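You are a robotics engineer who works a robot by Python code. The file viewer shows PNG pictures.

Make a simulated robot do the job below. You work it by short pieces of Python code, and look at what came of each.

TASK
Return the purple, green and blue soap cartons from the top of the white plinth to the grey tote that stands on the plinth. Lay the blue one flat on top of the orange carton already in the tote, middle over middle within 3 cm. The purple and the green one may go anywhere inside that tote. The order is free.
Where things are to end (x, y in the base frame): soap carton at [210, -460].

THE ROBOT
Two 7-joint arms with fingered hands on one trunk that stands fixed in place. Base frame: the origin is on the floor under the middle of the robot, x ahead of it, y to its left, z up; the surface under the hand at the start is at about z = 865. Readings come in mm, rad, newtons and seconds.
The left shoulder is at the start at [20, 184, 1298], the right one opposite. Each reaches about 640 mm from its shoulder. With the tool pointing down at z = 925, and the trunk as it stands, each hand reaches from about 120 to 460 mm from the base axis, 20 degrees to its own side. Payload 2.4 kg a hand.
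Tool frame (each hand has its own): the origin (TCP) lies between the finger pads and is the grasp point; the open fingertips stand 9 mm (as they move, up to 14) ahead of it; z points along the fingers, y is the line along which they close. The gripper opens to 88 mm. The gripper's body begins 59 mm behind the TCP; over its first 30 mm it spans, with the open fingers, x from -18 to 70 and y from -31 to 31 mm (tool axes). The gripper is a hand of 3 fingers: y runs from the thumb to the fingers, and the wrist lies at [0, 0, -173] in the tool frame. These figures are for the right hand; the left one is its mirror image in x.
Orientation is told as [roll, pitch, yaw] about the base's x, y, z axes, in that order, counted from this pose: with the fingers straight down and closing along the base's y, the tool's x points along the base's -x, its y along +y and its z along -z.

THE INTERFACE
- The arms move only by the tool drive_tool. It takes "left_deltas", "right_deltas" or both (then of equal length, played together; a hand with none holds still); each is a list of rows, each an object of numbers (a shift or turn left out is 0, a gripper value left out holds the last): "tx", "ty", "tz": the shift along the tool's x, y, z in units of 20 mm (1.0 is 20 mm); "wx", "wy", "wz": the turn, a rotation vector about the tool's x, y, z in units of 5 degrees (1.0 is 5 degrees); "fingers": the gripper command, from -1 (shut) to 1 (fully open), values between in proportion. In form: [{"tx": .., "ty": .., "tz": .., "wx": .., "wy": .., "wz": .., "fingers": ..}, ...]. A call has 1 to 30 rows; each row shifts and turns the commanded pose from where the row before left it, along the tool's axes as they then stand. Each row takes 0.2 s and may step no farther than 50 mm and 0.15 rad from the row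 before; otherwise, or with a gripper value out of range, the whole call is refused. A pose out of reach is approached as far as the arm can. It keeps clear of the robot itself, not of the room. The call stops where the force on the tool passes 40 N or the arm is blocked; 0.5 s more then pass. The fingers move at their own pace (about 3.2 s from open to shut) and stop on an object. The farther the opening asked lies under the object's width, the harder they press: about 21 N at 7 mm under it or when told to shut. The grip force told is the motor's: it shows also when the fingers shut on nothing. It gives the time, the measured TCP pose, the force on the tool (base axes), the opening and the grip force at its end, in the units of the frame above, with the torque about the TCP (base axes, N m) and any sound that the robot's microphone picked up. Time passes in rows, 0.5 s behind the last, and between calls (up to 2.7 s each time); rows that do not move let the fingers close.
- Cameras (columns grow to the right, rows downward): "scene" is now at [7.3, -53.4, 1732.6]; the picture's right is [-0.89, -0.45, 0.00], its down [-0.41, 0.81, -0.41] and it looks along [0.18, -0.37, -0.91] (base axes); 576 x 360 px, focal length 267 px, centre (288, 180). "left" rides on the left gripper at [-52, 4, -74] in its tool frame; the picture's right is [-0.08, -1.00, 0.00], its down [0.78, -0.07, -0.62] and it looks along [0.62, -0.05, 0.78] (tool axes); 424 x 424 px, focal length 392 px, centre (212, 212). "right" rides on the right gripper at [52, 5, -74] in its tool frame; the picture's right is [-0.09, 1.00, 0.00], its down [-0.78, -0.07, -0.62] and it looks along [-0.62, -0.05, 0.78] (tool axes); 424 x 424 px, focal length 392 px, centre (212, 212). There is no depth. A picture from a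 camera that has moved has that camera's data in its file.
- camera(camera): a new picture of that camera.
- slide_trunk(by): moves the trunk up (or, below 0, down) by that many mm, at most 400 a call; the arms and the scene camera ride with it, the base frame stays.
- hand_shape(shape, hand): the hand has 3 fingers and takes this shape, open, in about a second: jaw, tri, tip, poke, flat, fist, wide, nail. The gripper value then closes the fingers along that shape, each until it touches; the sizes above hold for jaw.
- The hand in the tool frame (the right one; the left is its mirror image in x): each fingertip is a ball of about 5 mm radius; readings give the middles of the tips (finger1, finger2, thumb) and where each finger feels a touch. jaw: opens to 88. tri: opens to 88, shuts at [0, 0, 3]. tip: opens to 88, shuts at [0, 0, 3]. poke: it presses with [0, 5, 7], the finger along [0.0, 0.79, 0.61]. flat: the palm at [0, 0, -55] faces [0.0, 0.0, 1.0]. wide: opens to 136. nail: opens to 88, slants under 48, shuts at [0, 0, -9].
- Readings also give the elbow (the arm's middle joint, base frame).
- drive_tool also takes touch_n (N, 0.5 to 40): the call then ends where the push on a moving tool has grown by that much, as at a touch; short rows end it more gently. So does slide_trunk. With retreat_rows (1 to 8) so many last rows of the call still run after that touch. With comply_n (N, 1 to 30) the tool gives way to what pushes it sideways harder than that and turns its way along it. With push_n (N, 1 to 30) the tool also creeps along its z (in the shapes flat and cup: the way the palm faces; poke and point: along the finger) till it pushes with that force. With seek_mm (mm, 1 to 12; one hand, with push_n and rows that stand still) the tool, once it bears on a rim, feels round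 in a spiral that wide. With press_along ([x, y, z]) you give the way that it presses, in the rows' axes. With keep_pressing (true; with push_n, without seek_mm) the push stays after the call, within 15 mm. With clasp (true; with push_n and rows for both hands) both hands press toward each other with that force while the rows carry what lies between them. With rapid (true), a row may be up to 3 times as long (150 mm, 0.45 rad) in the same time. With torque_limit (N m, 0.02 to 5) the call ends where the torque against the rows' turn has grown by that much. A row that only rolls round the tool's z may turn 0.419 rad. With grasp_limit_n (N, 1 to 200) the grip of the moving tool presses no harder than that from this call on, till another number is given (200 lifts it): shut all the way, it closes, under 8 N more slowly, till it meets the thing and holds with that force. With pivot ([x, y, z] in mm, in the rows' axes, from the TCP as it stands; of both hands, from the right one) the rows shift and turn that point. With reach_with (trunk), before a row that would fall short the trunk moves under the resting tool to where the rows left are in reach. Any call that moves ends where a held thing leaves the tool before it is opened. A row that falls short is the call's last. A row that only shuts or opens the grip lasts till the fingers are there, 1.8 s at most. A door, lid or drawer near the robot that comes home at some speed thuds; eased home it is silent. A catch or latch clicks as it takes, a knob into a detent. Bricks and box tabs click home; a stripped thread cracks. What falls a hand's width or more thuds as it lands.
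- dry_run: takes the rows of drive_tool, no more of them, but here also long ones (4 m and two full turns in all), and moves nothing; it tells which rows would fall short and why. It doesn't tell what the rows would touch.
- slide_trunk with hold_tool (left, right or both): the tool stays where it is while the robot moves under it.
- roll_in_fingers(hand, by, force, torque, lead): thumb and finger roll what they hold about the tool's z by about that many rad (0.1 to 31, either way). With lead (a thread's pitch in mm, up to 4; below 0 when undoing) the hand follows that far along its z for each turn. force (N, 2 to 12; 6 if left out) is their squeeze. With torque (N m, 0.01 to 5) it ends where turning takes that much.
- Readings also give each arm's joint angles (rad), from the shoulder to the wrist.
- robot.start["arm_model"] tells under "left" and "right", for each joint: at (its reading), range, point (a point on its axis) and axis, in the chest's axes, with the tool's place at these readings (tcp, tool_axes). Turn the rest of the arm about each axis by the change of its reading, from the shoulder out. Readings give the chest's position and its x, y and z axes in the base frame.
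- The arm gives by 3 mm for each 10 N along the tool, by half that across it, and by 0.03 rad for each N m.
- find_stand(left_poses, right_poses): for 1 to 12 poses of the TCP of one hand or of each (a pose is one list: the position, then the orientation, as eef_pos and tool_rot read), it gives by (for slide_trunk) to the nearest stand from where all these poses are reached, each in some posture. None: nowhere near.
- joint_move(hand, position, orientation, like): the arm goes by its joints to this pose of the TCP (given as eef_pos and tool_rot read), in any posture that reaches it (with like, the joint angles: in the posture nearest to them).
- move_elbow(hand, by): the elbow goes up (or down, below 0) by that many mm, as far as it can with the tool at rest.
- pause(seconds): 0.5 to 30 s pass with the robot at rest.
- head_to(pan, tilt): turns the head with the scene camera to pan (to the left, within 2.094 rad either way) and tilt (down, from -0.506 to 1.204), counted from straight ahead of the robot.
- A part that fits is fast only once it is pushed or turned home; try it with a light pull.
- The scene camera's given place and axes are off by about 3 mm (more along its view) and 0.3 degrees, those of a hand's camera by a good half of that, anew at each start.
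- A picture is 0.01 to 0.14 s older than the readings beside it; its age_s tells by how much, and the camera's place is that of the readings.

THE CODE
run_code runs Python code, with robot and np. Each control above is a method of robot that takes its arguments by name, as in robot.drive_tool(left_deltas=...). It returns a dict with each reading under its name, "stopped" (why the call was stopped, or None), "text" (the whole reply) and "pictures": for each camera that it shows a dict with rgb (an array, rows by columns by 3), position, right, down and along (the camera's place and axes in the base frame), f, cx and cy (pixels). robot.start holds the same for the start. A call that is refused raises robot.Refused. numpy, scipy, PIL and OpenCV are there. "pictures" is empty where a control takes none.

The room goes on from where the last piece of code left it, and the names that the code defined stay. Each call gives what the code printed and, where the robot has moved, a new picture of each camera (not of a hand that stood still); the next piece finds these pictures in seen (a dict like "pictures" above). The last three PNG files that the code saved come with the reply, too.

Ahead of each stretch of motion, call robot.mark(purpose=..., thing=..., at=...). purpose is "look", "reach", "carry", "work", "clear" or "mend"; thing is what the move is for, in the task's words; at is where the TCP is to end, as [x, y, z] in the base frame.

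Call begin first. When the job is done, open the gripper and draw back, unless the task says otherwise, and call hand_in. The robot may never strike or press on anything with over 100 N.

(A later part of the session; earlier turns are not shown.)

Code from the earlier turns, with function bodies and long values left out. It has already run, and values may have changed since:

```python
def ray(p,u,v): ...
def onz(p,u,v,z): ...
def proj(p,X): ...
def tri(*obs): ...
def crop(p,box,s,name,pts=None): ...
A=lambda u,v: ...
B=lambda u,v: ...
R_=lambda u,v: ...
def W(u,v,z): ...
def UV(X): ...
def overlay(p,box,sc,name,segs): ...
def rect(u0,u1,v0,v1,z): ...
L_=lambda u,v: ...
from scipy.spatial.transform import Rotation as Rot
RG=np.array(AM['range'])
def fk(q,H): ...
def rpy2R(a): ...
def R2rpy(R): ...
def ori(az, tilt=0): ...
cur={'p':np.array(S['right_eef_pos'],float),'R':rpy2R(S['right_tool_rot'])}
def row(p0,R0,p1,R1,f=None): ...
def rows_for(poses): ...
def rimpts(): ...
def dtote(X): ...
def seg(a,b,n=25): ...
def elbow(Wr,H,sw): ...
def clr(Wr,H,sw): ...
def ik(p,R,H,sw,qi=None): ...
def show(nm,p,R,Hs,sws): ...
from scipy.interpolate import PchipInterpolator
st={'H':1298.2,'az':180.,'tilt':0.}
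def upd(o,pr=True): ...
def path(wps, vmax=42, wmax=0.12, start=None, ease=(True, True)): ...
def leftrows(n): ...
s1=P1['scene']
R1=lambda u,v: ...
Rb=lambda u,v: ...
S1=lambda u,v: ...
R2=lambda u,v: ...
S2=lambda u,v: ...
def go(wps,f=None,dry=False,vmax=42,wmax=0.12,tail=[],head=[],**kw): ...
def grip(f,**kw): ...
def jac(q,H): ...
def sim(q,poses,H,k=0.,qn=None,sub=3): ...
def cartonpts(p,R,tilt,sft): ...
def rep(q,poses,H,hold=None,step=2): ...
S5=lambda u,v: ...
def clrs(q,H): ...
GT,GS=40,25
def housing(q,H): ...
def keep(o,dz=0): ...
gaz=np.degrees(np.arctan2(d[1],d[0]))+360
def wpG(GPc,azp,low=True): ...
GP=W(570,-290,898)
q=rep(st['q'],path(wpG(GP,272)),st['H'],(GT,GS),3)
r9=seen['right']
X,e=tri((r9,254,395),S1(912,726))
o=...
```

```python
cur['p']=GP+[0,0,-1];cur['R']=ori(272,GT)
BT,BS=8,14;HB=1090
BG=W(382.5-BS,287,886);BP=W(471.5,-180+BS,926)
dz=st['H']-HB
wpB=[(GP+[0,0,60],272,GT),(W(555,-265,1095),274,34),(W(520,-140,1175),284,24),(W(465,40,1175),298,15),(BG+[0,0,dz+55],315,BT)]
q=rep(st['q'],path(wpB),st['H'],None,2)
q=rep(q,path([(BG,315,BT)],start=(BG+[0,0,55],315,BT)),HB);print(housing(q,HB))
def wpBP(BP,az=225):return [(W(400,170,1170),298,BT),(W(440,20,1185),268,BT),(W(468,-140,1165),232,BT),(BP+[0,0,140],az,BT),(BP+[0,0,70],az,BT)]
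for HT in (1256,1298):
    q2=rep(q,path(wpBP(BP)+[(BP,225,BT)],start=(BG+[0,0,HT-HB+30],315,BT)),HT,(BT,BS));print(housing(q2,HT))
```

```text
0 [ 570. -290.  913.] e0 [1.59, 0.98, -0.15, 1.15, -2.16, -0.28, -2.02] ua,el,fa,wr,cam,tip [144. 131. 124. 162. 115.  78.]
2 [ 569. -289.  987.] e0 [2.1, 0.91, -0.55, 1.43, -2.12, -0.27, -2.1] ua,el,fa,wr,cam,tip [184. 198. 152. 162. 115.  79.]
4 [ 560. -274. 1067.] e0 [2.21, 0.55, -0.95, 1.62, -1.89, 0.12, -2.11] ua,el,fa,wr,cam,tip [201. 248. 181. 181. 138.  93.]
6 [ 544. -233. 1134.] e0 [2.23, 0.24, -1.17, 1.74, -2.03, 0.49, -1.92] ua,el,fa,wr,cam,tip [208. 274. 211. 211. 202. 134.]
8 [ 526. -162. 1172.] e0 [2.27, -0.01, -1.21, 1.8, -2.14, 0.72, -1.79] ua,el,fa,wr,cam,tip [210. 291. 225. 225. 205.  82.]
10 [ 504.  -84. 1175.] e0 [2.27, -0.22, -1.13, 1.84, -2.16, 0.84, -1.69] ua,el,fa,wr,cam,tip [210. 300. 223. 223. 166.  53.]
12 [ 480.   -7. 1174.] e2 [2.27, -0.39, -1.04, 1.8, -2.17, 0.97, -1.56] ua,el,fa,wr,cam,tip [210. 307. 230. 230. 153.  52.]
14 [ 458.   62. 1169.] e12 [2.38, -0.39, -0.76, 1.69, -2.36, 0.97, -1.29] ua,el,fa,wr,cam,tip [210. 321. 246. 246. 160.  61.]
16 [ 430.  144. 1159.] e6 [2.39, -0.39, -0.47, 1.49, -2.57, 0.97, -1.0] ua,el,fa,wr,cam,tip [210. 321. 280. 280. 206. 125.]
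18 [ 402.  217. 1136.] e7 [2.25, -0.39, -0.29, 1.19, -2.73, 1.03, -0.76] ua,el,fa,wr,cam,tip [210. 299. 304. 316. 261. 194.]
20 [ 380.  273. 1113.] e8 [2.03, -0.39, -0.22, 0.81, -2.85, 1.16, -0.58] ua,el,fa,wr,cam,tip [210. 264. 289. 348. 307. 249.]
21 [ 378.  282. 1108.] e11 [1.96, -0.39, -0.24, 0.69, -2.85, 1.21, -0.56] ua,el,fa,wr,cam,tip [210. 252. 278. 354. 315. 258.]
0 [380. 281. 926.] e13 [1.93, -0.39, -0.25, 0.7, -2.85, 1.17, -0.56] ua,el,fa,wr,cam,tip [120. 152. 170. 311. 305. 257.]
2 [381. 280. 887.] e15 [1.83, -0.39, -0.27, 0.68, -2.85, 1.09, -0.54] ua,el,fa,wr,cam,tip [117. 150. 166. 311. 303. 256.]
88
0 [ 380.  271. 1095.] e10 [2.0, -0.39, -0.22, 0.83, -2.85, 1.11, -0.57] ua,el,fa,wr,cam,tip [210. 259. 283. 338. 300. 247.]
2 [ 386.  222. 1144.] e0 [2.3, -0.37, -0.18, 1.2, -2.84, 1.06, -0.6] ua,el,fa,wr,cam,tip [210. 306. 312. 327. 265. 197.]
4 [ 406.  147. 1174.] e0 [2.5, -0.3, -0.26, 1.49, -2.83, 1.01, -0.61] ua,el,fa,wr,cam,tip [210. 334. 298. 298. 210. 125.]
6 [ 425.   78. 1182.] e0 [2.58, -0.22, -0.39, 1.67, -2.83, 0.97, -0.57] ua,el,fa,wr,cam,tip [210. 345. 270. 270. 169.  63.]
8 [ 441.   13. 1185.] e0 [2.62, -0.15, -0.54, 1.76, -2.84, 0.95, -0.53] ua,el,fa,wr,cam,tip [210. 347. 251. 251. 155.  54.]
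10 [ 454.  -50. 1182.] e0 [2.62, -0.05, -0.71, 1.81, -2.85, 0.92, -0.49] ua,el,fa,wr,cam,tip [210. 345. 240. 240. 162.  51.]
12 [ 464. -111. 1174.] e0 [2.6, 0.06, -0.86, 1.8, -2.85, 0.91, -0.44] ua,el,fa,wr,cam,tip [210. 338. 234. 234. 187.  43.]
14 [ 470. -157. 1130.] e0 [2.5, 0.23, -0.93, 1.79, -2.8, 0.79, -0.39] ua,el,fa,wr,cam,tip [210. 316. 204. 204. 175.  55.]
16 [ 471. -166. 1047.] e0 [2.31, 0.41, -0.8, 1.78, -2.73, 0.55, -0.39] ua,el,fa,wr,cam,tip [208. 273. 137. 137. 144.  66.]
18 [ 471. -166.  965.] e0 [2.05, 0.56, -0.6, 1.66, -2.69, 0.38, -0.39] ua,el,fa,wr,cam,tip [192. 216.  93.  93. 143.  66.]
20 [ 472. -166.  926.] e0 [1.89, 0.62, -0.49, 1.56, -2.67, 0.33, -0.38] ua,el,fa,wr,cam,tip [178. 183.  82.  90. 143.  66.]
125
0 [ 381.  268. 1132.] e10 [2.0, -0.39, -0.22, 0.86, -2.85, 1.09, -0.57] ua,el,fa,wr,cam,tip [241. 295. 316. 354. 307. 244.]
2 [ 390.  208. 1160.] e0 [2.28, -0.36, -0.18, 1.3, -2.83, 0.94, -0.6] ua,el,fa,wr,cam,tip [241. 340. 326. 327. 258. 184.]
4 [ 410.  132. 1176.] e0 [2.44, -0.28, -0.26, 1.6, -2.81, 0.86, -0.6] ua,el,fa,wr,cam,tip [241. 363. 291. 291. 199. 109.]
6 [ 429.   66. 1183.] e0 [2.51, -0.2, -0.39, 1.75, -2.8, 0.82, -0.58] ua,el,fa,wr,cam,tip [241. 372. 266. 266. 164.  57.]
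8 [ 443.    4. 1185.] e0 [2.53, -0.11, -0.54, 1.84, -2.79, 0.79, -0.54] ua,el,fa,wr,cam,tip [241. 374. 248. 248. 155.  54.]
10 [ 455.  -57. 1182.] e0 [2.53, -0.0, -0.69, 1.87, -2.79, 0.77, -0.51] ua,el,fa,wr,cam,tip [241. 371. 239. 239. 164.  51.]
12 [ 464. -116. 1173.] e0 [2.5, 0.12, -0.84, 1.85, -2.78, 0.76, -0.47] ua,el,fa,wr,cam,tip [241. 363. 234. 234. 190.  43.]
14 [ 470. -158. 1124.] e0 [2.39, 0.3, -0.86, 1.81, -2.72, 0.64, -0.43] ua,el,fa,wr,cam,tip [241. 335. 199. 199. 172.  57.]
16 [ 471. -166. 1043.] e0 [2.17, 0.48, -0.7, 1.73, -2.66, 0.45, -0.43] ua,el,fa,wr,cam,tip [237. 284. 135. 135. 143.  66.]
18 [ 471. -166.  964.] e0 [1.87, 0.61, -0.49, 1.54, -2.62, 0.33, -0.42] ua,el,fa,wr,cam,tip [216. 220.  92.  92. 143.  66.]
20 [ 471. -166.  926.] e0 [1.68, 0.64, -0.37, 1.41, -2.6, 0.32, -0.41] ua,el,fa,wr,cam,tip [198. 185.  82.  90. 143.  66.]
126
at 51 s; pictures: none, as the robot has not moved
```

```python
def ori(az,tilt=0,roll=0):
    # roll>0: fingers lean to the left of the azimuth
    return Rot.from_euler('z',az,degrees=True).as_matrix()@Rot.from_euler('x',roll,degrees=True).as_matrix()@Rot.from_euler('y',-tilt,degrees=True).as_matrix()@np.diag([1.,-1,-1])
st['roll']=0.
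def vec(w):return np.r_[np.array(w[0],float),w[1],w[2],w[3] if len(w)>3 else 0]
def path(wps,vmax=42,wmax=0.12,start=None,ease=(True,True)):
    s0=np.r_[cur['p'],st['az'],st['tilt'],st['roll']] if start is None else vec(start)
    K=np.array([s0]+[vec(w) for w in wps])
    cost=lambda d:np.maximum(np.linalg.norm(d[:,:3],axis=1)/vmax,np.radians(np.linalg.norm(d[:,3:],axis=1))/wmax)
    T=np.r_[0,np.cumsum(cost(np.diff(K,axis=0)))]
    F=PchipInterpolator(T,K);tt=np.linspace(0,T[-1],600);C=np.r_[0,np.cumsum(cost(np.diff(F(tt),axis=0)))]
    n=2
    while True:
        i=np.arange(n);w=np.ones(n)
        if ease[0]:w=np.minimum(w,(i+1)/2.5)
        if ease[1]:w=np.minimum(w,(n-i)/3.2)
        if w.sum()>=C[-1]:break
        n+=1
    X=F(np.interp(np.cumsum(w)/w.sum()*C[-1],C,tt))
    return [(x[:3],ori(*x[3:])) for x in X]
_go=go
def go(wps,**kw):
    o=_go(wps,**kw)
    if 'right_eef_pos' in o:st['roll']=vec(wps[-1])[5]
    return o
for BS,t,ro in ((22,0,0),(15,0,3),(10,0,5),(5,0,6),(15,3,4)):
    for H in (1060,1100):
        out=[]
        for sw in (-10,0,10,20):
            q=ik(W(382.5-BS,287,886),ori(315,t,ro),H,sw,np.array([1.8,-.35,-.2,.7,-2.8,1.1,-.5]));out.append(q[[1,4]].round(2).tolist())
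        print(BS,t,ro,H,out,round(q[3],2))
```

```text
22 0 0 1060 [[-0.24, -3.32], [-0.28, -3.14], [-0.33, -2.96], [-0.37, -2.78]] 0.54
22 0 0 1100 [[-0.25, -3.32], [-0.29, -3.14], [-0.33, -2.96], [-0.37, -2.77]] 0.49
15 0 3 1060 [[-0.2, -3.3], [-0.26, -3.11], [-0.31, -2.92], [-0.36, -2.74]] 0.65
15 0 3 1100 [[-0.22, -3.3], [-0.26, -3.11], [-0.32, -2.92], [-0.36, -2.73]] 0.61
10 0 5 1060 [[-0.18, -3.28], [-0.24, -3.09], [-0.3, -2.9], [-0.35, -2.71]] 0.7
10 0 5 1100 [[-0.19, -3.29], [-0.25, -3.09], [-0.3, -2.89], [-0.36, -2.7]] 0.66
5 0 6 1060 [[-0.17, -3.27], [-0.23, -3.08], [-0.29, -2.89], [-0.34, -2.7]] 0.7
5 0 6 1100 [[-0.18, -3.28], [-0.24, -3.08], [-0.29, -2.88], [-0.34, -2.69]] 0.66
15 3 4 1060 [[-0.2, -3.35], [-0.27, -3.15], [-0.33, -2.96], [-0.39, -2.76]] 0.77
15 3 4 1100 [[-0.21, -3.36], [-0.27, -3.16], [-0.34, -2.95], [-0.4, -2.75]] 0.74
at 51 s; pictures: none, as the robot has not moved
```

```python
def sim(q,poses,H,sub=3):
    q=np.array(q,float);out=[];p0,R0=fk(q,H)[:2];lo,hi=RG[:,0]+.01,RG[:,1]-.01
    for pt,Rt in poses:
        w=Rot.from_matrix(Rt@R0.T).as_rotvec()
        for j in range(1,sub+1):
            pj=p0+(pt-p0)*j/sub;Rj=Rot.from_rotvec(w*j/sub).as_matrix()@R0
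            for it in range(4):
                p,R,J,pts=jac(q,H);e=np.r_[(pj-p)/1000,Rot.from_matrix(Rj@R.T).as_rotvec()]
                dq=J.T@np.linalg.solve(J@J.T+1e-6*np.eye(6),e)
                b=((q<=lo)&(dq<0))|((q>=hi)&(dq>0))
                if b.any():J[:,b]=0;dq=J.T@np.linalg.solve(J@J.T+1e-5*np.eye(6),e)
                q=np.clip(q+dq,lo,hi)
        p0,R0=pt,Rt;out.append(q.copy())
    return np.array(out)
BT,BS,BR=0,15,3;HB=1090;dz=st['H']-HB
BG=W(382.5-BS,287,887)
wpB=[(GP+[0,0,60],272,GT),(W(555,-265,1105),274,36),(W(520,-140,1175),284,24),(W(465,40,1175),298,12,1),(BG+[0,0,dz+55],315,BT,BR)]
q=rep(st['q'],path(wpB),st['H'],None,3)
d=go(wpB,dry=True)
if 'every row' in d['text']:
    robot.mark(purpose='clear',thing='green soap carton',at=(GP+[0,0,100]).tolist())
    o=grip(1)
    if o['right_opening']>84:
        robot.mark(purpose='reach',thing='blue soap carton',at=BG.tolist())
        o=go(wpB)
```

```text
0 [ 570. -290.  914.] e0 [1.59, 0.98, -0.15, 1.15, -2.16, -0.28, -2.02] ua,el,fa,wr,cam,tip [144. 131. 124. 162. 115.  78.]
3 [ 566. -284. 1029.] e0 [2.25, 0.78, -0.74, 1.54, -2.04, -0.18, -2.13] ua,el,fa,wr,cam,tip [197. 231. 166. 166. 121.  84.]
6 [ 546. -237. 1137.] e0 [2.25, 0.25, -1.16, 1.75, -2.01, 0.43, -1.94] ua,el,fa,wr,cam,tip [209. 277. 210. 210. 203. 130.]
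9 [ 516. -125. 1175.] e0 [2.27, -0.11, -1.18, 1.82, -2.16, 0.78, -1.74] ua,el,fa,wr,cam,tip [210. 296. 224. 224. 185.  59.]
12 [ 481.   -7. 1175.] e0 [2.27, -0.37, -1.04, 1.78, -2.18, 1.0, -1.56] ua,el,fa,wr,cam,tip [210. 307. 232. 232. 152.  52.]
15 [ 440.  110. 1168.] e0 [2.39, -0.39, -0.62, 1.57, -2.43, 1.03, -1.18] ua,el,fa,wr,cam,tip [210. 323. 267. 267. 185.  97.]
18 [ 396.  221. 1136.] e0 [2.22, -0.39, -0.37, 1.16, -2.57, 1.12, -0.88] ua,el,fa,wr,cam,tip [210. 294. 302. 314. 259. 198.]
21 [ 367.  287. 1108.] e0 [1.92, -0.39, -0.34, 0.63, -2.64, 1.29, -0.67] ua,el,fa,wr,cam,tip [209. 245. 271. 352. 318. 264.]
22 rows; every row is in reach
t: 52.7
right_eef_pos: [197.5, -609.0, 896.5]
right_tool_rot: [0.0, 0.703, 1.601]
right_ft_force: [0.5, -0.6, -0.3]
right_mean force: [-0.07, 0.31, 0.18]
right_moment: [0.02, -0.01, -0.01]
right_opening: 87.9
right_finger_force: 0.1
right_fingertips: [[8.4, 49.6, 3.5], [-8.3, 50.6, 3.1], [-0.1, -50.9, 1.7]]
right_joint angles: [1.442, 0.948, -0.089, 1.045, -2.094, -0.246, -2.005]
right_elbow: [151.8, -381.6, 1212.1]
right joints allow a turn about the tool's z of: [5.585, -2.094]
chest position: [0.7, -0.3, 1255.9]
stopped None UV [ 570.3 -291.   896.5] arm clr 96 elbow clr [112.]
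22 rows; every row is in reach
t: 57.7
right_eef_pos: [462.7, -56.1, 1105.1]
right_tool_rot: [-0.047, 0.002, 2.355]
right_ft_force: [0.1, 0.7, -0.1]
right_moment: [0.03, -0.01, 0.0]
right_opening: 87.4
right_finger_force: 0.0
right_fingertips: [[8.4, 49.6, 3.5], [-7.6, 49.4, 4.3], [0.3, -49.7, 2.0]]
right_joint angles: [1.913, -0.403, -0.389, 0.634, -2.599, 1.292, -0.677]
right_elbow: [238.8, -102.0, 1308.3]
right joints allow a turn about the tool's z of: [3.665, -2.269]
chest position: [0.7, -0.0, 1255.8]
stopped None UV [ 366.8  287.5 1105.1] arm clr 201 elbow clr [245.]
err [-0.1  0.8 -2.8] 0.006
at 58 s; pictures: scene, right
```

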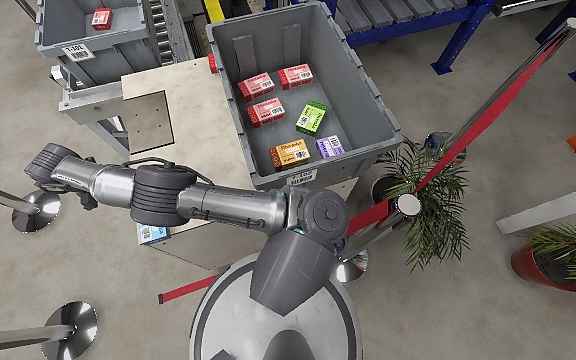

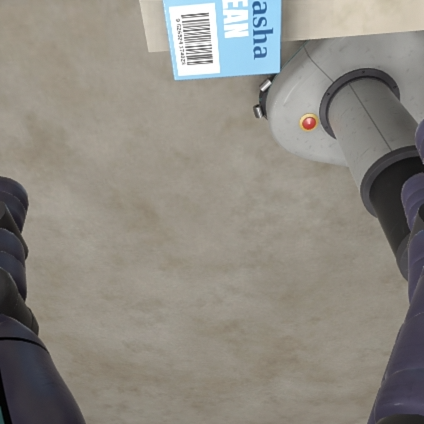

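```python
r10=seen['right'];s10=seen['scene']
print([UV(onz(r10,u,v,903)) for u,v in [(174,80),(280,73)]],housing(st['q'],1090))
robot.mark(purpose='reach',thing='blue soap carton',at=BG.tolist())
o=keep(robot.slide_trunk(by=-170),-170)
```

```text
[array([323.5, 328. , 903. ]), array([323.1, 253.2, 903. ])] 90
t: 60.4
right_eef_pos: [463.1, -57.5, 935.2]
right_tool_rot: [-0.048, 0.004, 2.353]
right_ft_force: [0.0, -0.3, -0.9]
right_moment: [-0.01, 0.0, 0.01]
right_opening: 87.4
right_finger_force: 0.0
right_fingertips: [[8.4, 49.6, 3.5], [-7.6, 49.4, 4.3], [0.3, -49.7, 2.0]]
right_joint angles: [1.915, -0.41, -0.412, 0.642, -2.573, 1.29, -0.688]
right_elbow: [238.2, -101.2, 1139.1]
chest position: [-0.2, 0.7, 1086.5]
stopped None UV [368.1 286.8 935.2] arm clr 113 elbow clr [152.]
err [ 0.3 -0.6 -2.7]
at 60 s; pictures: scene, right, left
```

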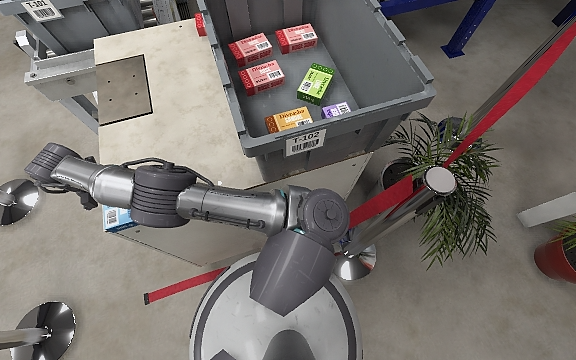

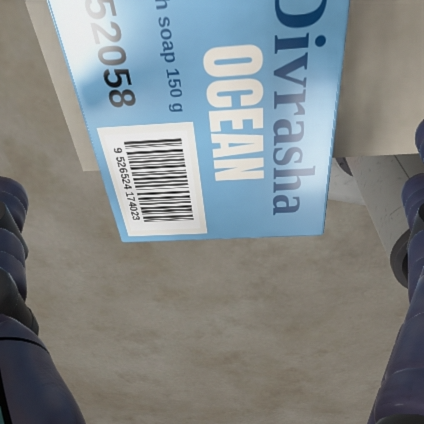

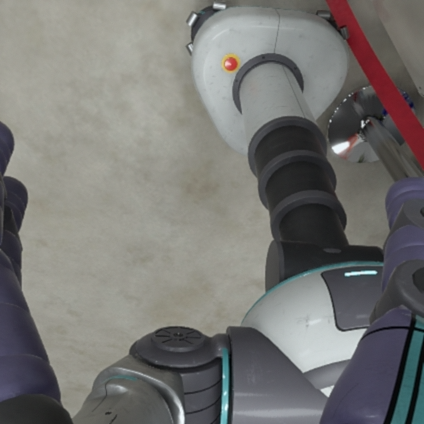

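```python
r11=seen['right'];s11=seen['scene']
c=np.array([onz(r11,u,v,903) for u,v in [(48,0),(349,0),(323,235),(122,242)]]);print(np.array([UV(x) for x in c]),np.linalg.norm(c-np.roll(c,1,0),axis=1))
d=c[0]+c[1]-c[2]-c[3];d/=np.linalg.norm(d);baz=np.degrees(np.arctan2(d[1],d[0]))+360
BG=(c[2]+c[3])/2+d*(61.5-BS);BG[2]=890;print(UV(BG),baz)
if np.linalg.norm((BG-cur['p'])[:2])<6:
    robot.mark(purpose='reach',thing='blue soap carton',at=BG.tolist())
    o=go([(BG+[0,0,26],baz,BT,BR),(BG,baz,BT,BR)],vmax=22,touch_n=5)
```

```text
[[405.6 325.5 903. ]
 [399.7 251.6 903. ]
 [323.9 251.4 903. ]
 [323.7 325.8 903. ]] [81.9 74.1 75.8 74.4]
[370.3 288.6 890. ] 314.97959914990776
5 rows; every row is in reach
t: 62.7
right_eef_pos: [466.8, -58.5, 887.2]
right_tool_rot: [-0.047, 0.002, 2.353]
right_ft_force: [0.3, -0.3, -0.4]
right_moment: [-0.01, -0.02, -0.02]
right_opening: 87.4
right_finger_force: 0.1
right_fingertips: [[8.4, 49.6, 3.5], [-7.6, 49.4, 4.3], [0.3, -49.7, 2.0]]
right_joint angles: [1.758, -0.391, -0.445, 0.55, -2.58, 1.223, -0.67]
right_elbow: [245.1, -104.0, 1104.7]
right joints allow a turn about the tool's z of: [3.665, -2.269]
chest position: [-0.2, 0.7, 1086.4]
stopped None UV [371.4 288.7 887.2] arm clr 109 elbow clr [147.]
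err [ 0.9 -0.7 -2.8] 0.006
at 63 s; pictures: scene, right
```

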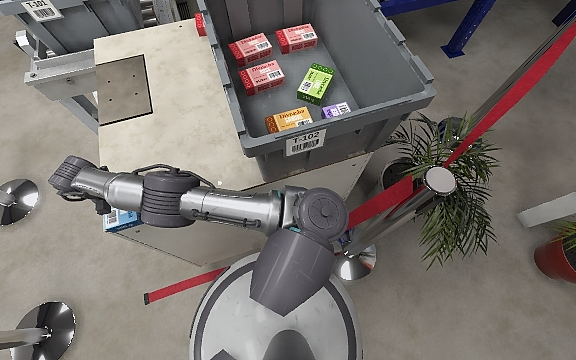

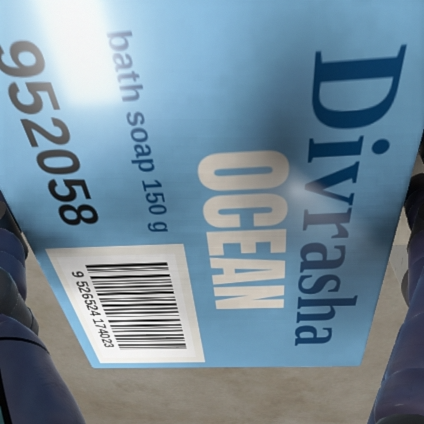

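```python
o=grip(-1);r12=o['pictures'].get('right') or robot.camera(camera='right')['pictures']['right']
Rg=rpy2R(o['right_tool_rot']);pg=np.array(o['right_eef_pos'])
crop(r12,(0,0,424,424),2,'a.png')
BP=W(471.5,-180+BS,926)
if 66<o['right_opening']<79 and '-,' not in o['text'].split('right_touch')[1].split('\n')[0]:
    robot.mark(purpose='carry',thing='blue soap carton',at=BP.tolist())
    o=keep(robot.slide_trunk(by=212),212)
```

```text
t: 64.2
right_eef_pos: [466.7, -58.5, 887.5]
right_tool_rot: [-0.047, 0.004, 2.356]
right_ft_force: [0.6, -0.3, 0.5]
right_mean force: [0.24, 0.06, 0.27]
right_moment: [-0.03, 0.04, -0.01]
right_opening: 71.6
right_finger_force: 21.2
right_fingertips: [[7.9, 40.9, 3.7], [-8.2, 41.2, 4.8], [0.2, -39.2, 2.9]]
right_touch: [[8.0, 37.9, 4.4], [-9.0, 39.0, 3.6], [0.4, -36.2, 3.0]]
right_joint angles: [1.758, -0.391, -0.445, 0.548, -2.58, 1.227, -0.668]
right_elbow: [245.1, -104.0, 1104.7]
right joints allow a turn about the tool's z of: [3.665, -2.269]
chest position: [-0.1, 0.7, 1086.4]
stopped None UV [371.4 288.6 887.5] arm clr 109 elbow clr [147.]
t: 67.3
right_eef_pos: [467.6, -59.6, 1099.1]
right_tool_rot: [-0.047, 0.002, 2.353]
right_ft_force: [-0.1, 0.4, -0.8]
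right_moment: [0.03, 0.0, 0.01]
right_opening: 70.2
right_finger_force: 21.1
right_fingertips: [[7.9, 40.9, 3.7], [-8.2, 41.2, 4.8], [0.2, -39.2, 2.9]]
right_touch: [[8.1, 38.0, 4.2], [-8.1, 38.0, 4.0], [0.1, -36.4, 2.2]]
right_joint angles: [1.754, -0.384, -0.431, 0.539, -2.595, 1.227, -0.661]
right_elbow: [246.2, -105.7, 1315.8]
chest position: [1.0, 0.3, 1297.6]
stopped None UV [ 372.8  288.5 1099.1] arm clr 221 elbow clr [249.]
err [ 1.7 -1.8 -2.9]
at 67 s; pictures: scene, right, left, a.png
```

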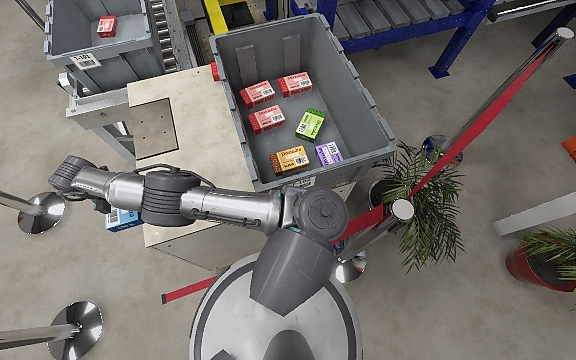

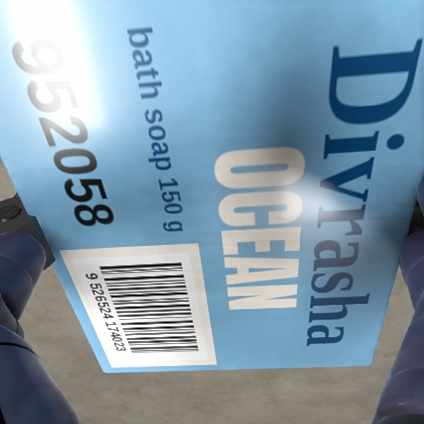

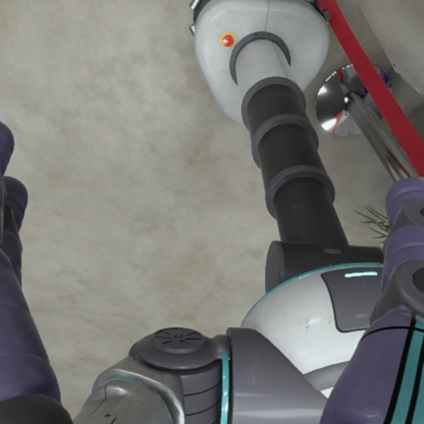

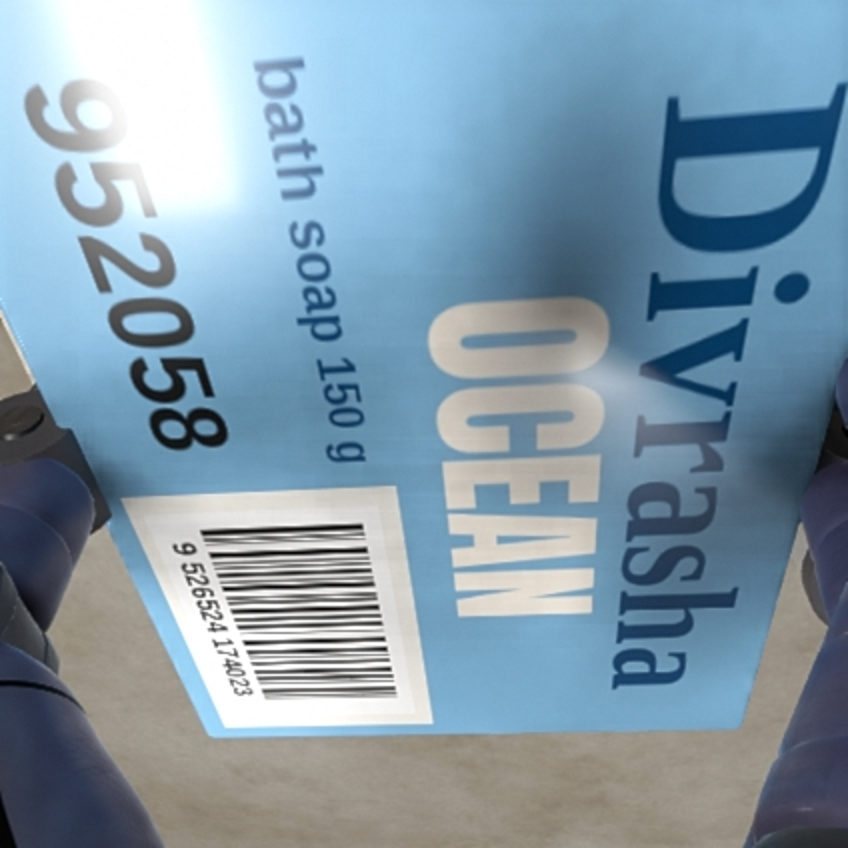

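```python
s13=seen['scene'];r13=seen['right']
segs=rect(437,511,-242,-117,903)
overlay(s13,(235,60,365,195),9,'a.png',segs);overlay(s1,(235,60,365,195),9,'b.png',segs)
BP=W(471.5,-165,927)
def wpBP(BP,az=225):return [(W(400,170,1165),298,0,BR),(W(440,20,1182),268,0,BR),(W(468,-140,1168),232,0,BR),(BP+[0,0,140],az,0,BR),(BP+[0,0,70],az,0,BR)]
q=rep(st['q'],path(wpBP(BP)+[(BP,225,0,BR)]),st['H'],(0,BS));go(wpBP(BP)+[(BP,225,0,BR)],dry=True)
```

```text
0 [ 374.  275. 1111.] e0 [1.9, -0.39, -0.34, 0.77, -2.62, 1.14, -0.71] ua,el,fa,wr,cam,tip [240. 275. 299. 343. 305. 252.]
2 [ 389.  213. 1150.] e0 [2.21, -0.37, -0.3, 1.26, -2.56, 1.02, -0.81] ua,el,fa,wr,cam,tip [240. 328. 315. 315. 249. 189.]
4 [ 409.  138. 1171.] e0 [2.39, -0.29, -0.37, 1.58, -2.53, 0.93, -0.85] ua,el,fa,wr,cam,tip [240. 356. 281. 281. 187. 113.]
6 [ 427.   70. 1180.] e0 [2.47, -0.2, -0.49, 1.75, -2.52, 0.88, -0.85] ua,el,fa,wr,cam,tip [240. 366. 257. 257. 150.  54.]
8 [ 443.    7. 1182.] e0 [2.5, -0.11, -0.63, 1.85, -2.52, 0.85, -0.82] ua,el,fa,wr,cam,tip [240. 369. 243. 243. 143.  48.]
10 [ 455.  -55. 1180.] e0 [2.51, 0.0, -0.79, 1.89, -2.51, 0.82, -0.8] ua,el,fa,wr,cam,tip [240. 368. 239. 239. 158.  47.]
12 [ 464. -115. 1174.] e0 [2.5, 0.13, -0.93, 1.87, -2.5, 0.81, -0.75] ua,el,fa,wr,cam,tip [240. 362. 242. 242. 191.  46.]
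14 [ 470. -157. 1128.] e0 [2.41, 0.31, -0.95, 1.85, -2.43, 0.69, -0.74] ua,el,fa,wr,cam,tip [240. 338. 215. 215. 166.  57.]
16 [ 471. -165. 1046.] e0 [2.23, 0.54, -0.76, 1.77, -2.34, 0.46, -0.8] ua,el,fa,wr,cam,tip [238. 291. 154. 154. 139.  66.]
18 [ 471. -165.  966.] e0 [1.95, 0.72, -0.49, 1.59, -2.29, 0.31, -0.84] ua,el,fa,wr,cam,tip [219. 233. 116. 116. 139.  66.]
20 [ 471. -165.  927.] e0 [1.75, 0.77, -0.34, 1.46, -2.28, 0.29, -0.85] ua,el,fa,wr,cam,tip [202. 199. 107. 113. 139.  66.]
21 rows; every row is in reach
at 67 s; pictures: scene, a.png, b.png
```

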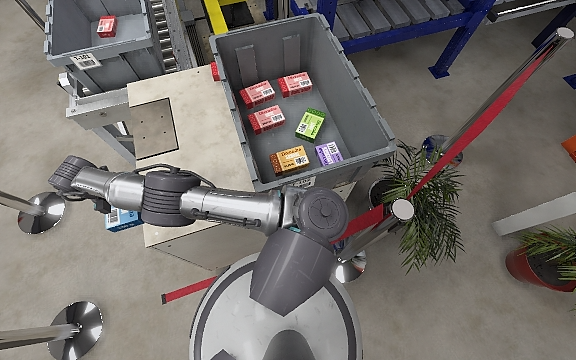

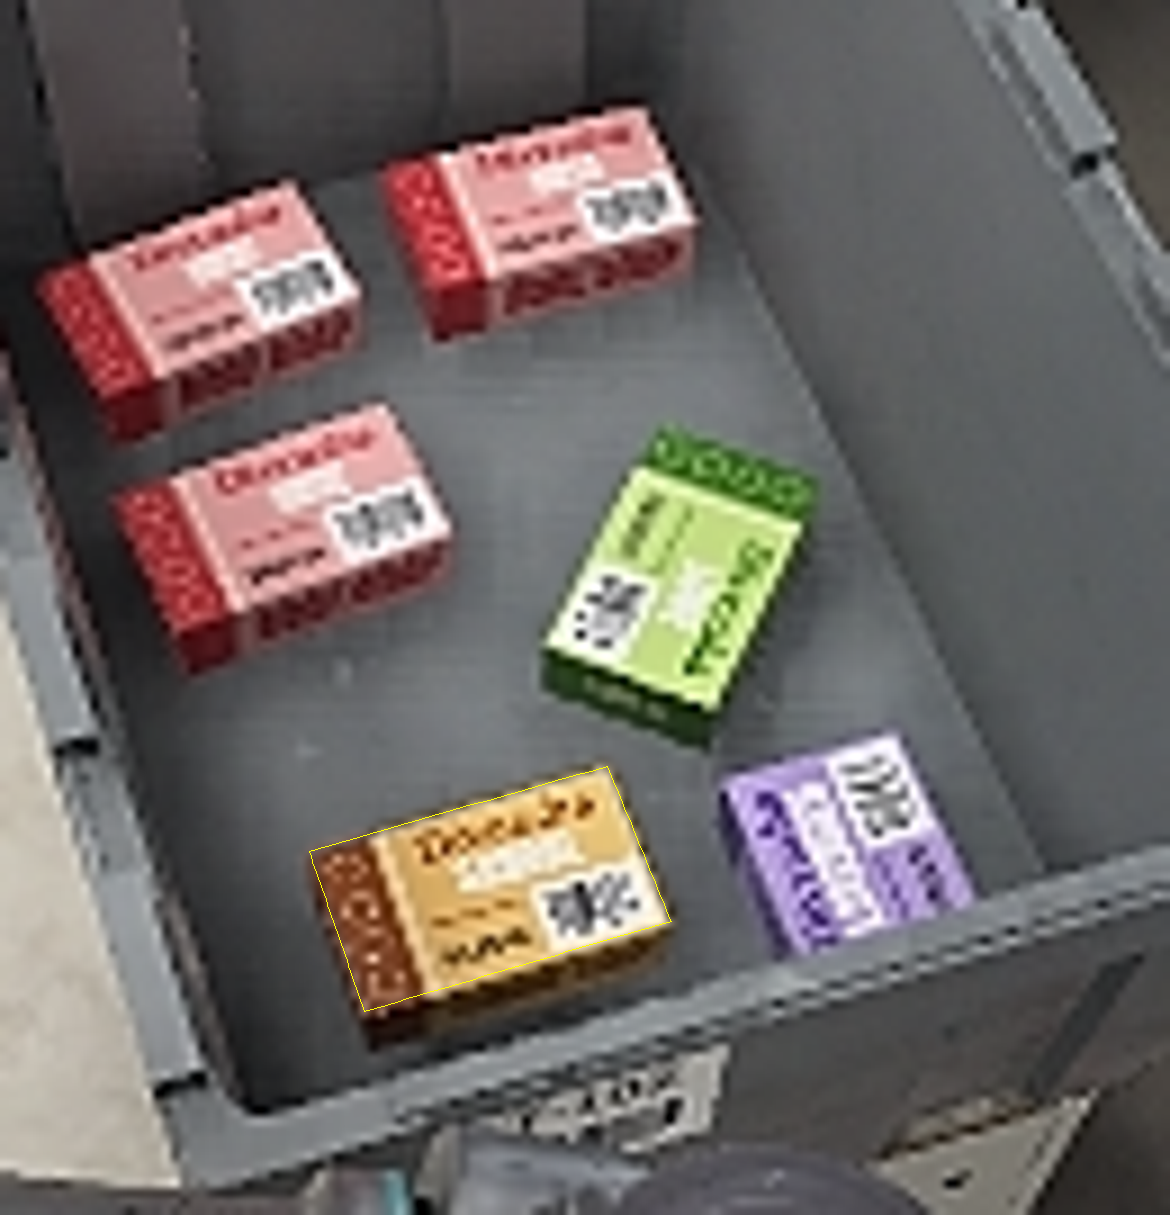

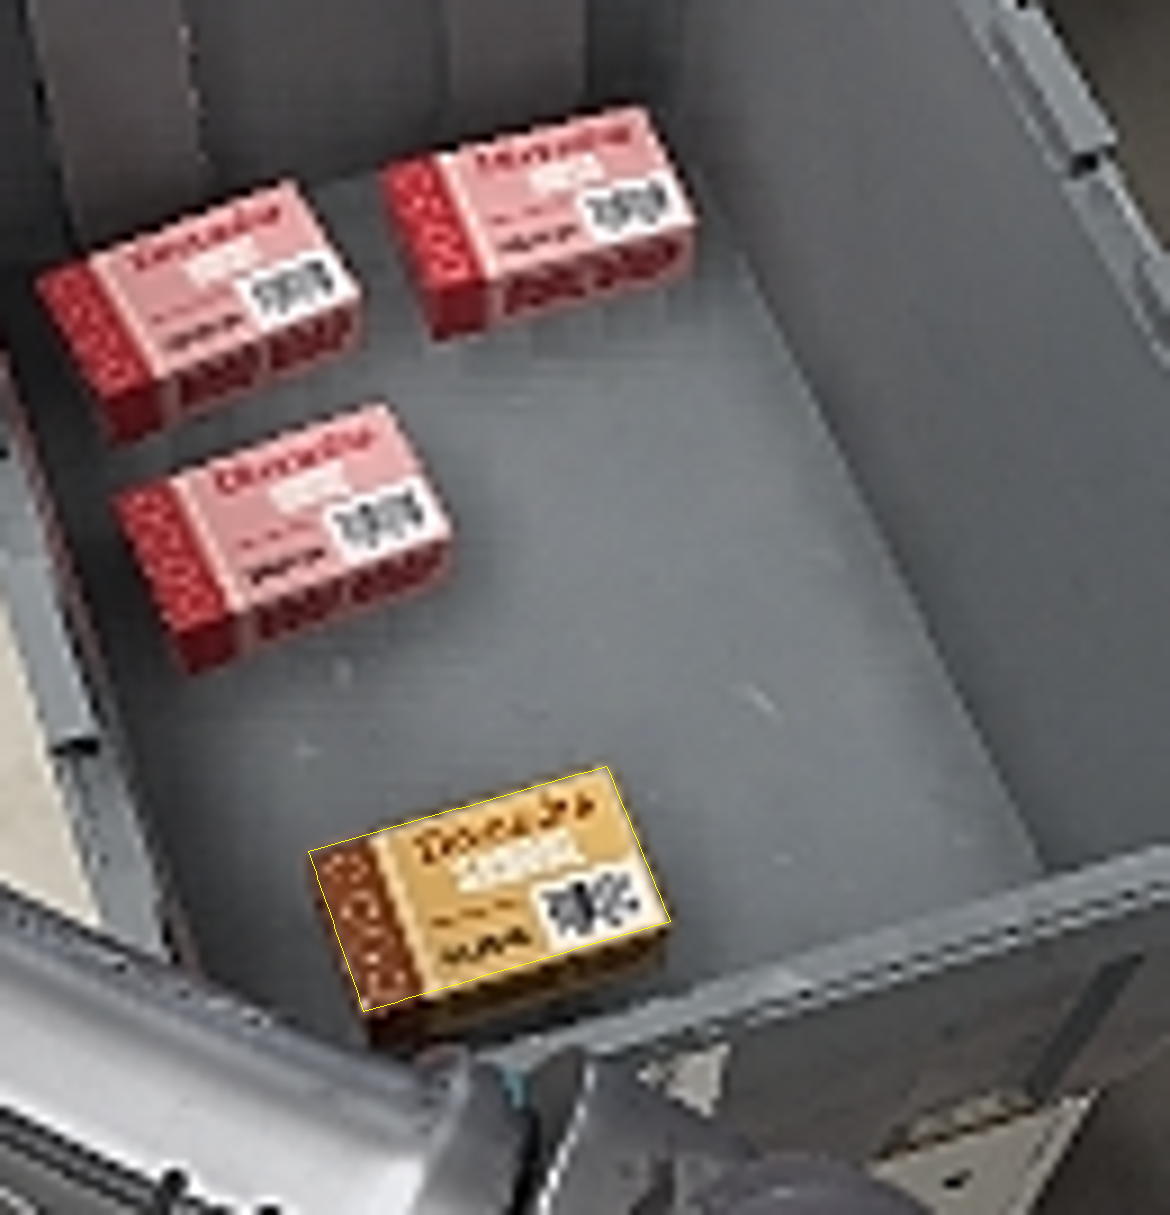

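```python
robot.mark(purpose='carry',thing='blue soap carton',at=BP.tolist())
o=go(wpBP(BP)[:-1]+[(BP+[0,0,25],225,0,BR)],vmax=38)
p=robot.camera(camera='scene')['pictures']['scene'];overlay(p,(235,90,365,205),9,'a.png',segs)
```

```text
22 rows; every row is in reach
t: 72.0
right_eef_pos: [217.1, -450.5, 950.0]
right_tool_rot: [-0.057, -0.004, 0.785]
right_ft_force: [-0.9, 0.4, -1.9]
right_moment: [0.01, -0.02, 0.0]
right_opening: 70.1
right_finger_force: 20.9
right_fingertips: [[7.9, 40.9, 3.7], [-8.2, 41.2, 4.8], [0.2, -39.2, 2.9]]
right_touch: [[8.2, 37.9, 4.2], [-7.3, 37.6, 4.3], [-0.2, -36.4, 1.4]]
right_joint angles: [1.861, 0.731, -0.44, 1.546, -2.217, 0.302, -0.908]
right_elbow: [190.3, -352.3, 1325.2]
right joints allow a turn about the tool's z of: [4.189, -2.618]
chest position: [-0.8, -0.1, 1299.2]
stopped None UV [ 472.1 -165.   950. ] arm clr 112 elbow clr [220.]
err [ 0.4 -0.4 -2. ] 0.006
at 72 s; pictures: scene, right, a.png
```

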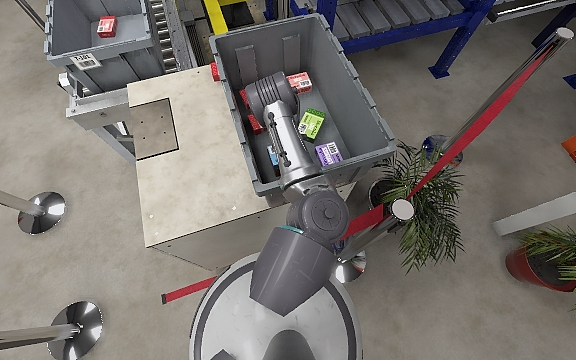

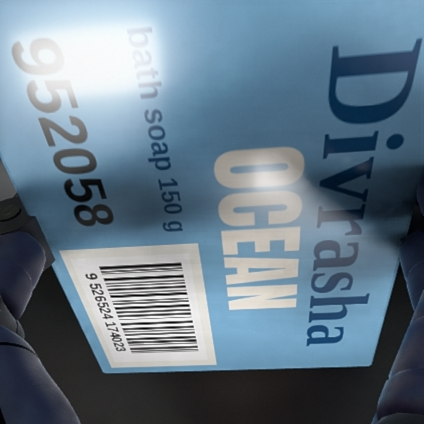

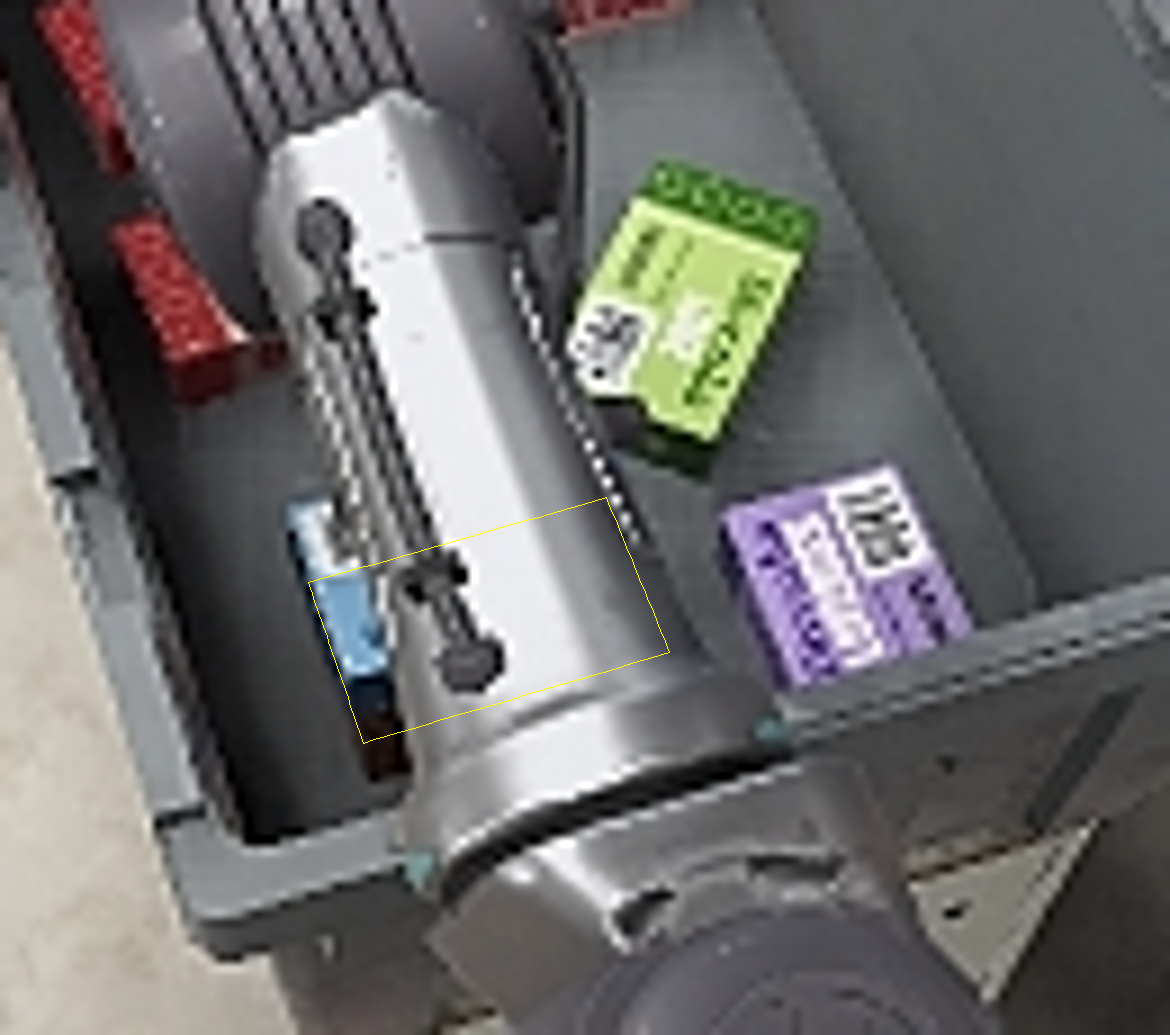

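```python
print([UV(onz(p,235+u/9,90+v/9,960)) for u,v in [(285,505),(345,677)]])
o=go([(BP+[0,0,-7],225,0,BR)],vmax=3.5,touch_n=3)
```

```text
[array([ 513.6, -112.4,  960. ]), array([ 437.4, -112.7,  960. ])]
12 rows; every row is in reach
t: 74.4
right_eef_pos: [217.6, -450.7, 928.3]
right_tool_rot: [-0.055, -0.002, 0.785]
right_ft_force: [0.6, 0.0, 0.9]
right_moment: [0.03, 0.03, -0.02]
right_opening: 69.8
right_finger_force: 21.4
right_fingertips: [[7.9, 40.9, 3.7], [-8.2, 41.2, 4.8], [0.2, -39.2, 2.9]]
right_touch: [[8.1, 37.8, 4.2], [-8.1, 37.5, 3.3], [0.0, -35.6, 2.6]]
right_joint angles: [1.737, 0.749, -0.358, 1.457, -2.197, 0.304, -0.908]
right_elbow: [193.4, -356.1, 1303.9]
right joints allow a turn about the tool's z of: [4.014, -2.618]
chest position: [-0.8, 0.2, 1299.1]
stopped in row 10 (right hand): the force on the tool changed by as much as was asked; the commanded pose now lies on the row's line, as far along as the tool got
stopped stopped in row 10 (right hand): the force on the tool changed by as much as was asked; the commanded pose now lies on the row's line, as far along as the tool got UV [ 472.6 -164.8  928.3] arm clr 107 elbow clr [199.]
err [ 0.9 -0.6  8.3] 0.003
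at 74 s; pictures: scene, right
```

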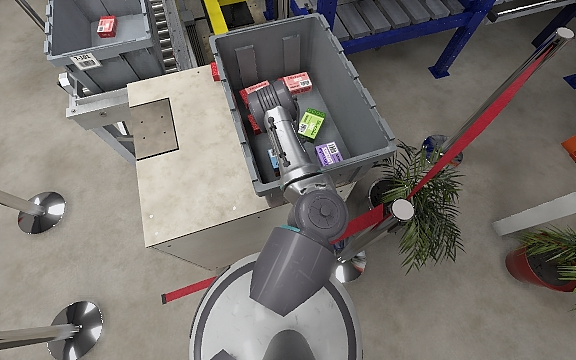

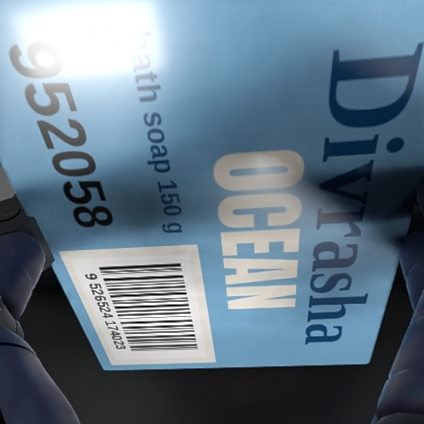

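```python
cur['p']=BP+[0,0,1.5];cur['R']=ori(225,0,BR)
E=W(440,-30,1225)
robot.mark(purpose='clear',thing='blue soap carton',at=E.tolist())
o=grip(1)
if o['right_opening']>84:
    o=go([(BP+[0,0,70],225,0,BR),(W(465,-145,1150),225,0,1),(E,225,0,0)])
p=robot.camera(camera='scene')['pictures']['scene'];overlay(p,(205,10,405,205),6,'a.png',rect(437,511,-242,-117,938))
```

```text
t: 75.9
right_eef_pos: [217.6, -450.9, 928.3]
right_tool_rot: [-0.057, -0.002, 0.785]
right_ft_force: [-0.5, -0.2, 0.1]
right_mean force: [0.15, 0.15, 0.07]
right_moment: [0.02, -0.01, 0.02]
right_opening: 86.2
right_finger_force: 0.1
right_fingertips: [[8.8, 48.8, 2.6], [-7.7, 49.2, 3.5], [0.4, -49.9, 1.5]]
right_joint angles: [1.738, 0.75, -0.356, 1.459, -2.197, 0.3, -0.911]
right_elbow: [190.4, -354.8, 1301.6]
right joints allow a turn about the tool's z of: [4.014, -2.618]
chest position: [-0.8, 0.1, 1299.1]
stopped None UV [ 472.7 -165.   928.3] arm clr 107 elbow clr [199.]
11 rows; every row is in reach
t: 78.6
right_eef_pos: [289.1, -330.5, 1223.6]
right_tool_rot: [-0.002, 0.0, 0.782]
right_ft_force: [-0.3, 0.3, 0.3]
right_moment: [-0.03, 0.04, -0.02]
right_opening: 86.0
right_finger_force: 0.1
right_fingertips: [[8.8, 48.8, 2.6], [-7.7, 49.2, 3.5], [0.4, -49.9, 1.5]]
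right_joint angles: [2.443, -0.23, -0.949, 1.838, -2.381, 1.136, -0.351]
right_elbow: [184.9, -149.7, 1470.9]
right joints allow a turn about the tool's z of: [3.665, -2.967]
chest position: [-0.8, 0.1, 1299.4]
stopped None UV [ 438.1  -29.3 1223.6] arm clr 242 elbow clr [369.]
err [-0.8  1.8 -1.4] 0.004
at 79 s; pictures: scene, right, a.png
```

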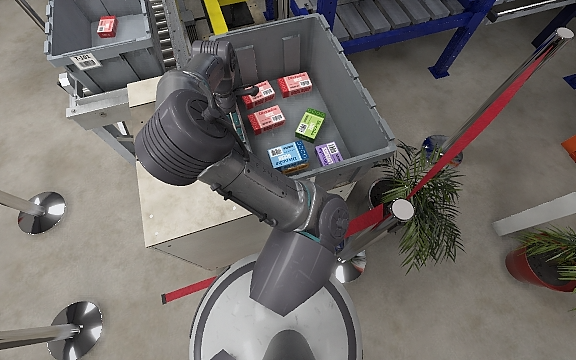

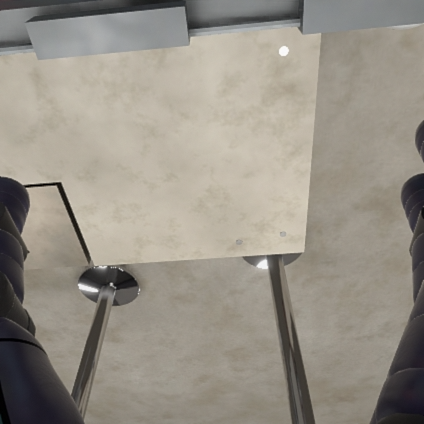

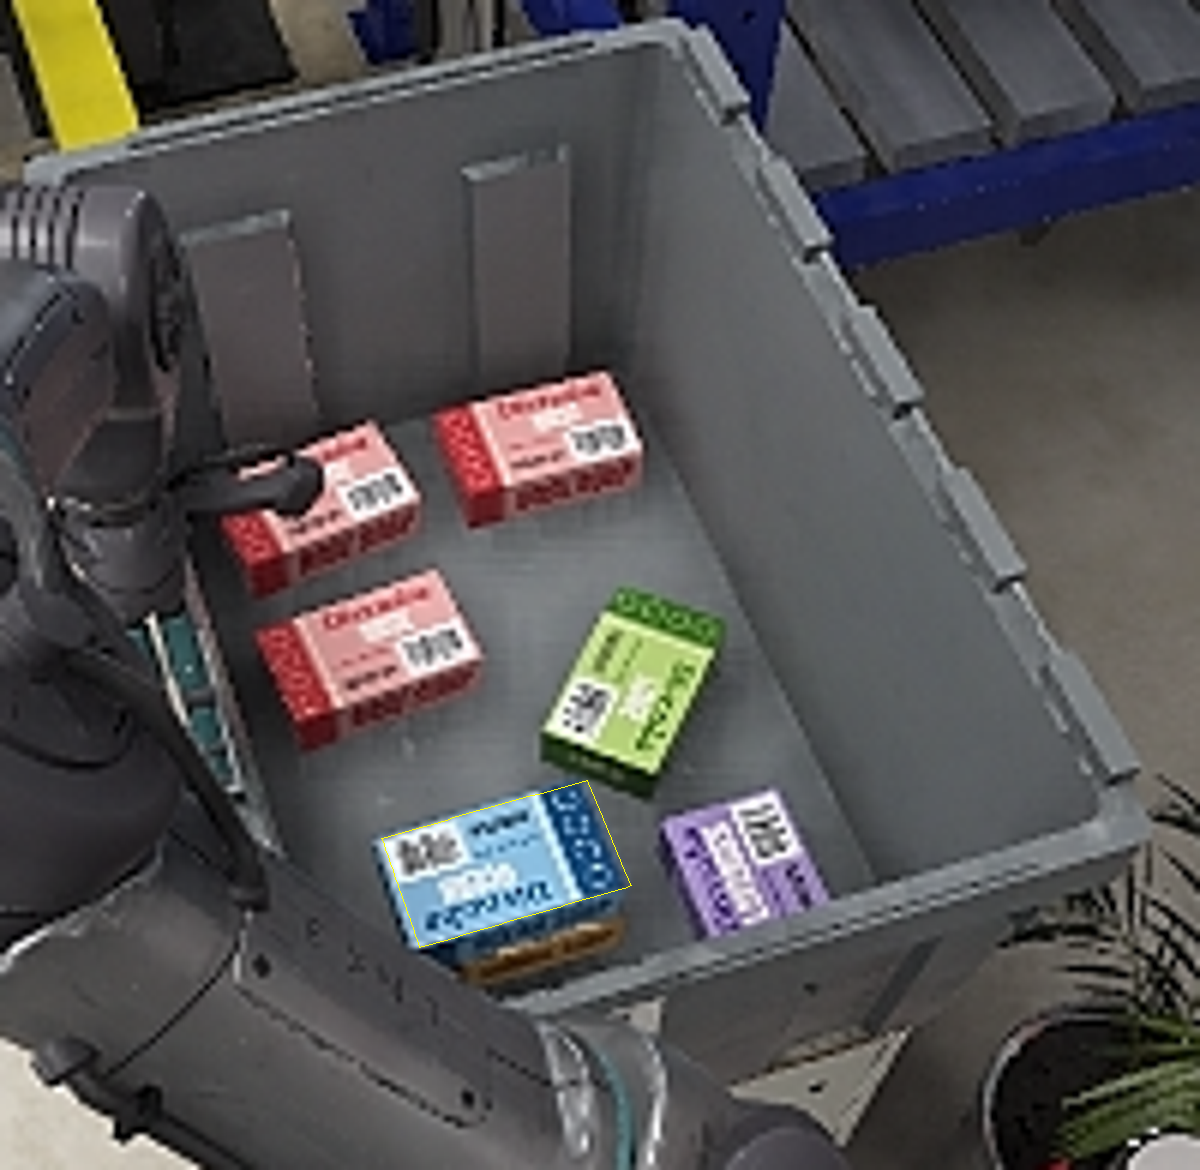

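Request:
hand_in()

```text
Handed in.
```

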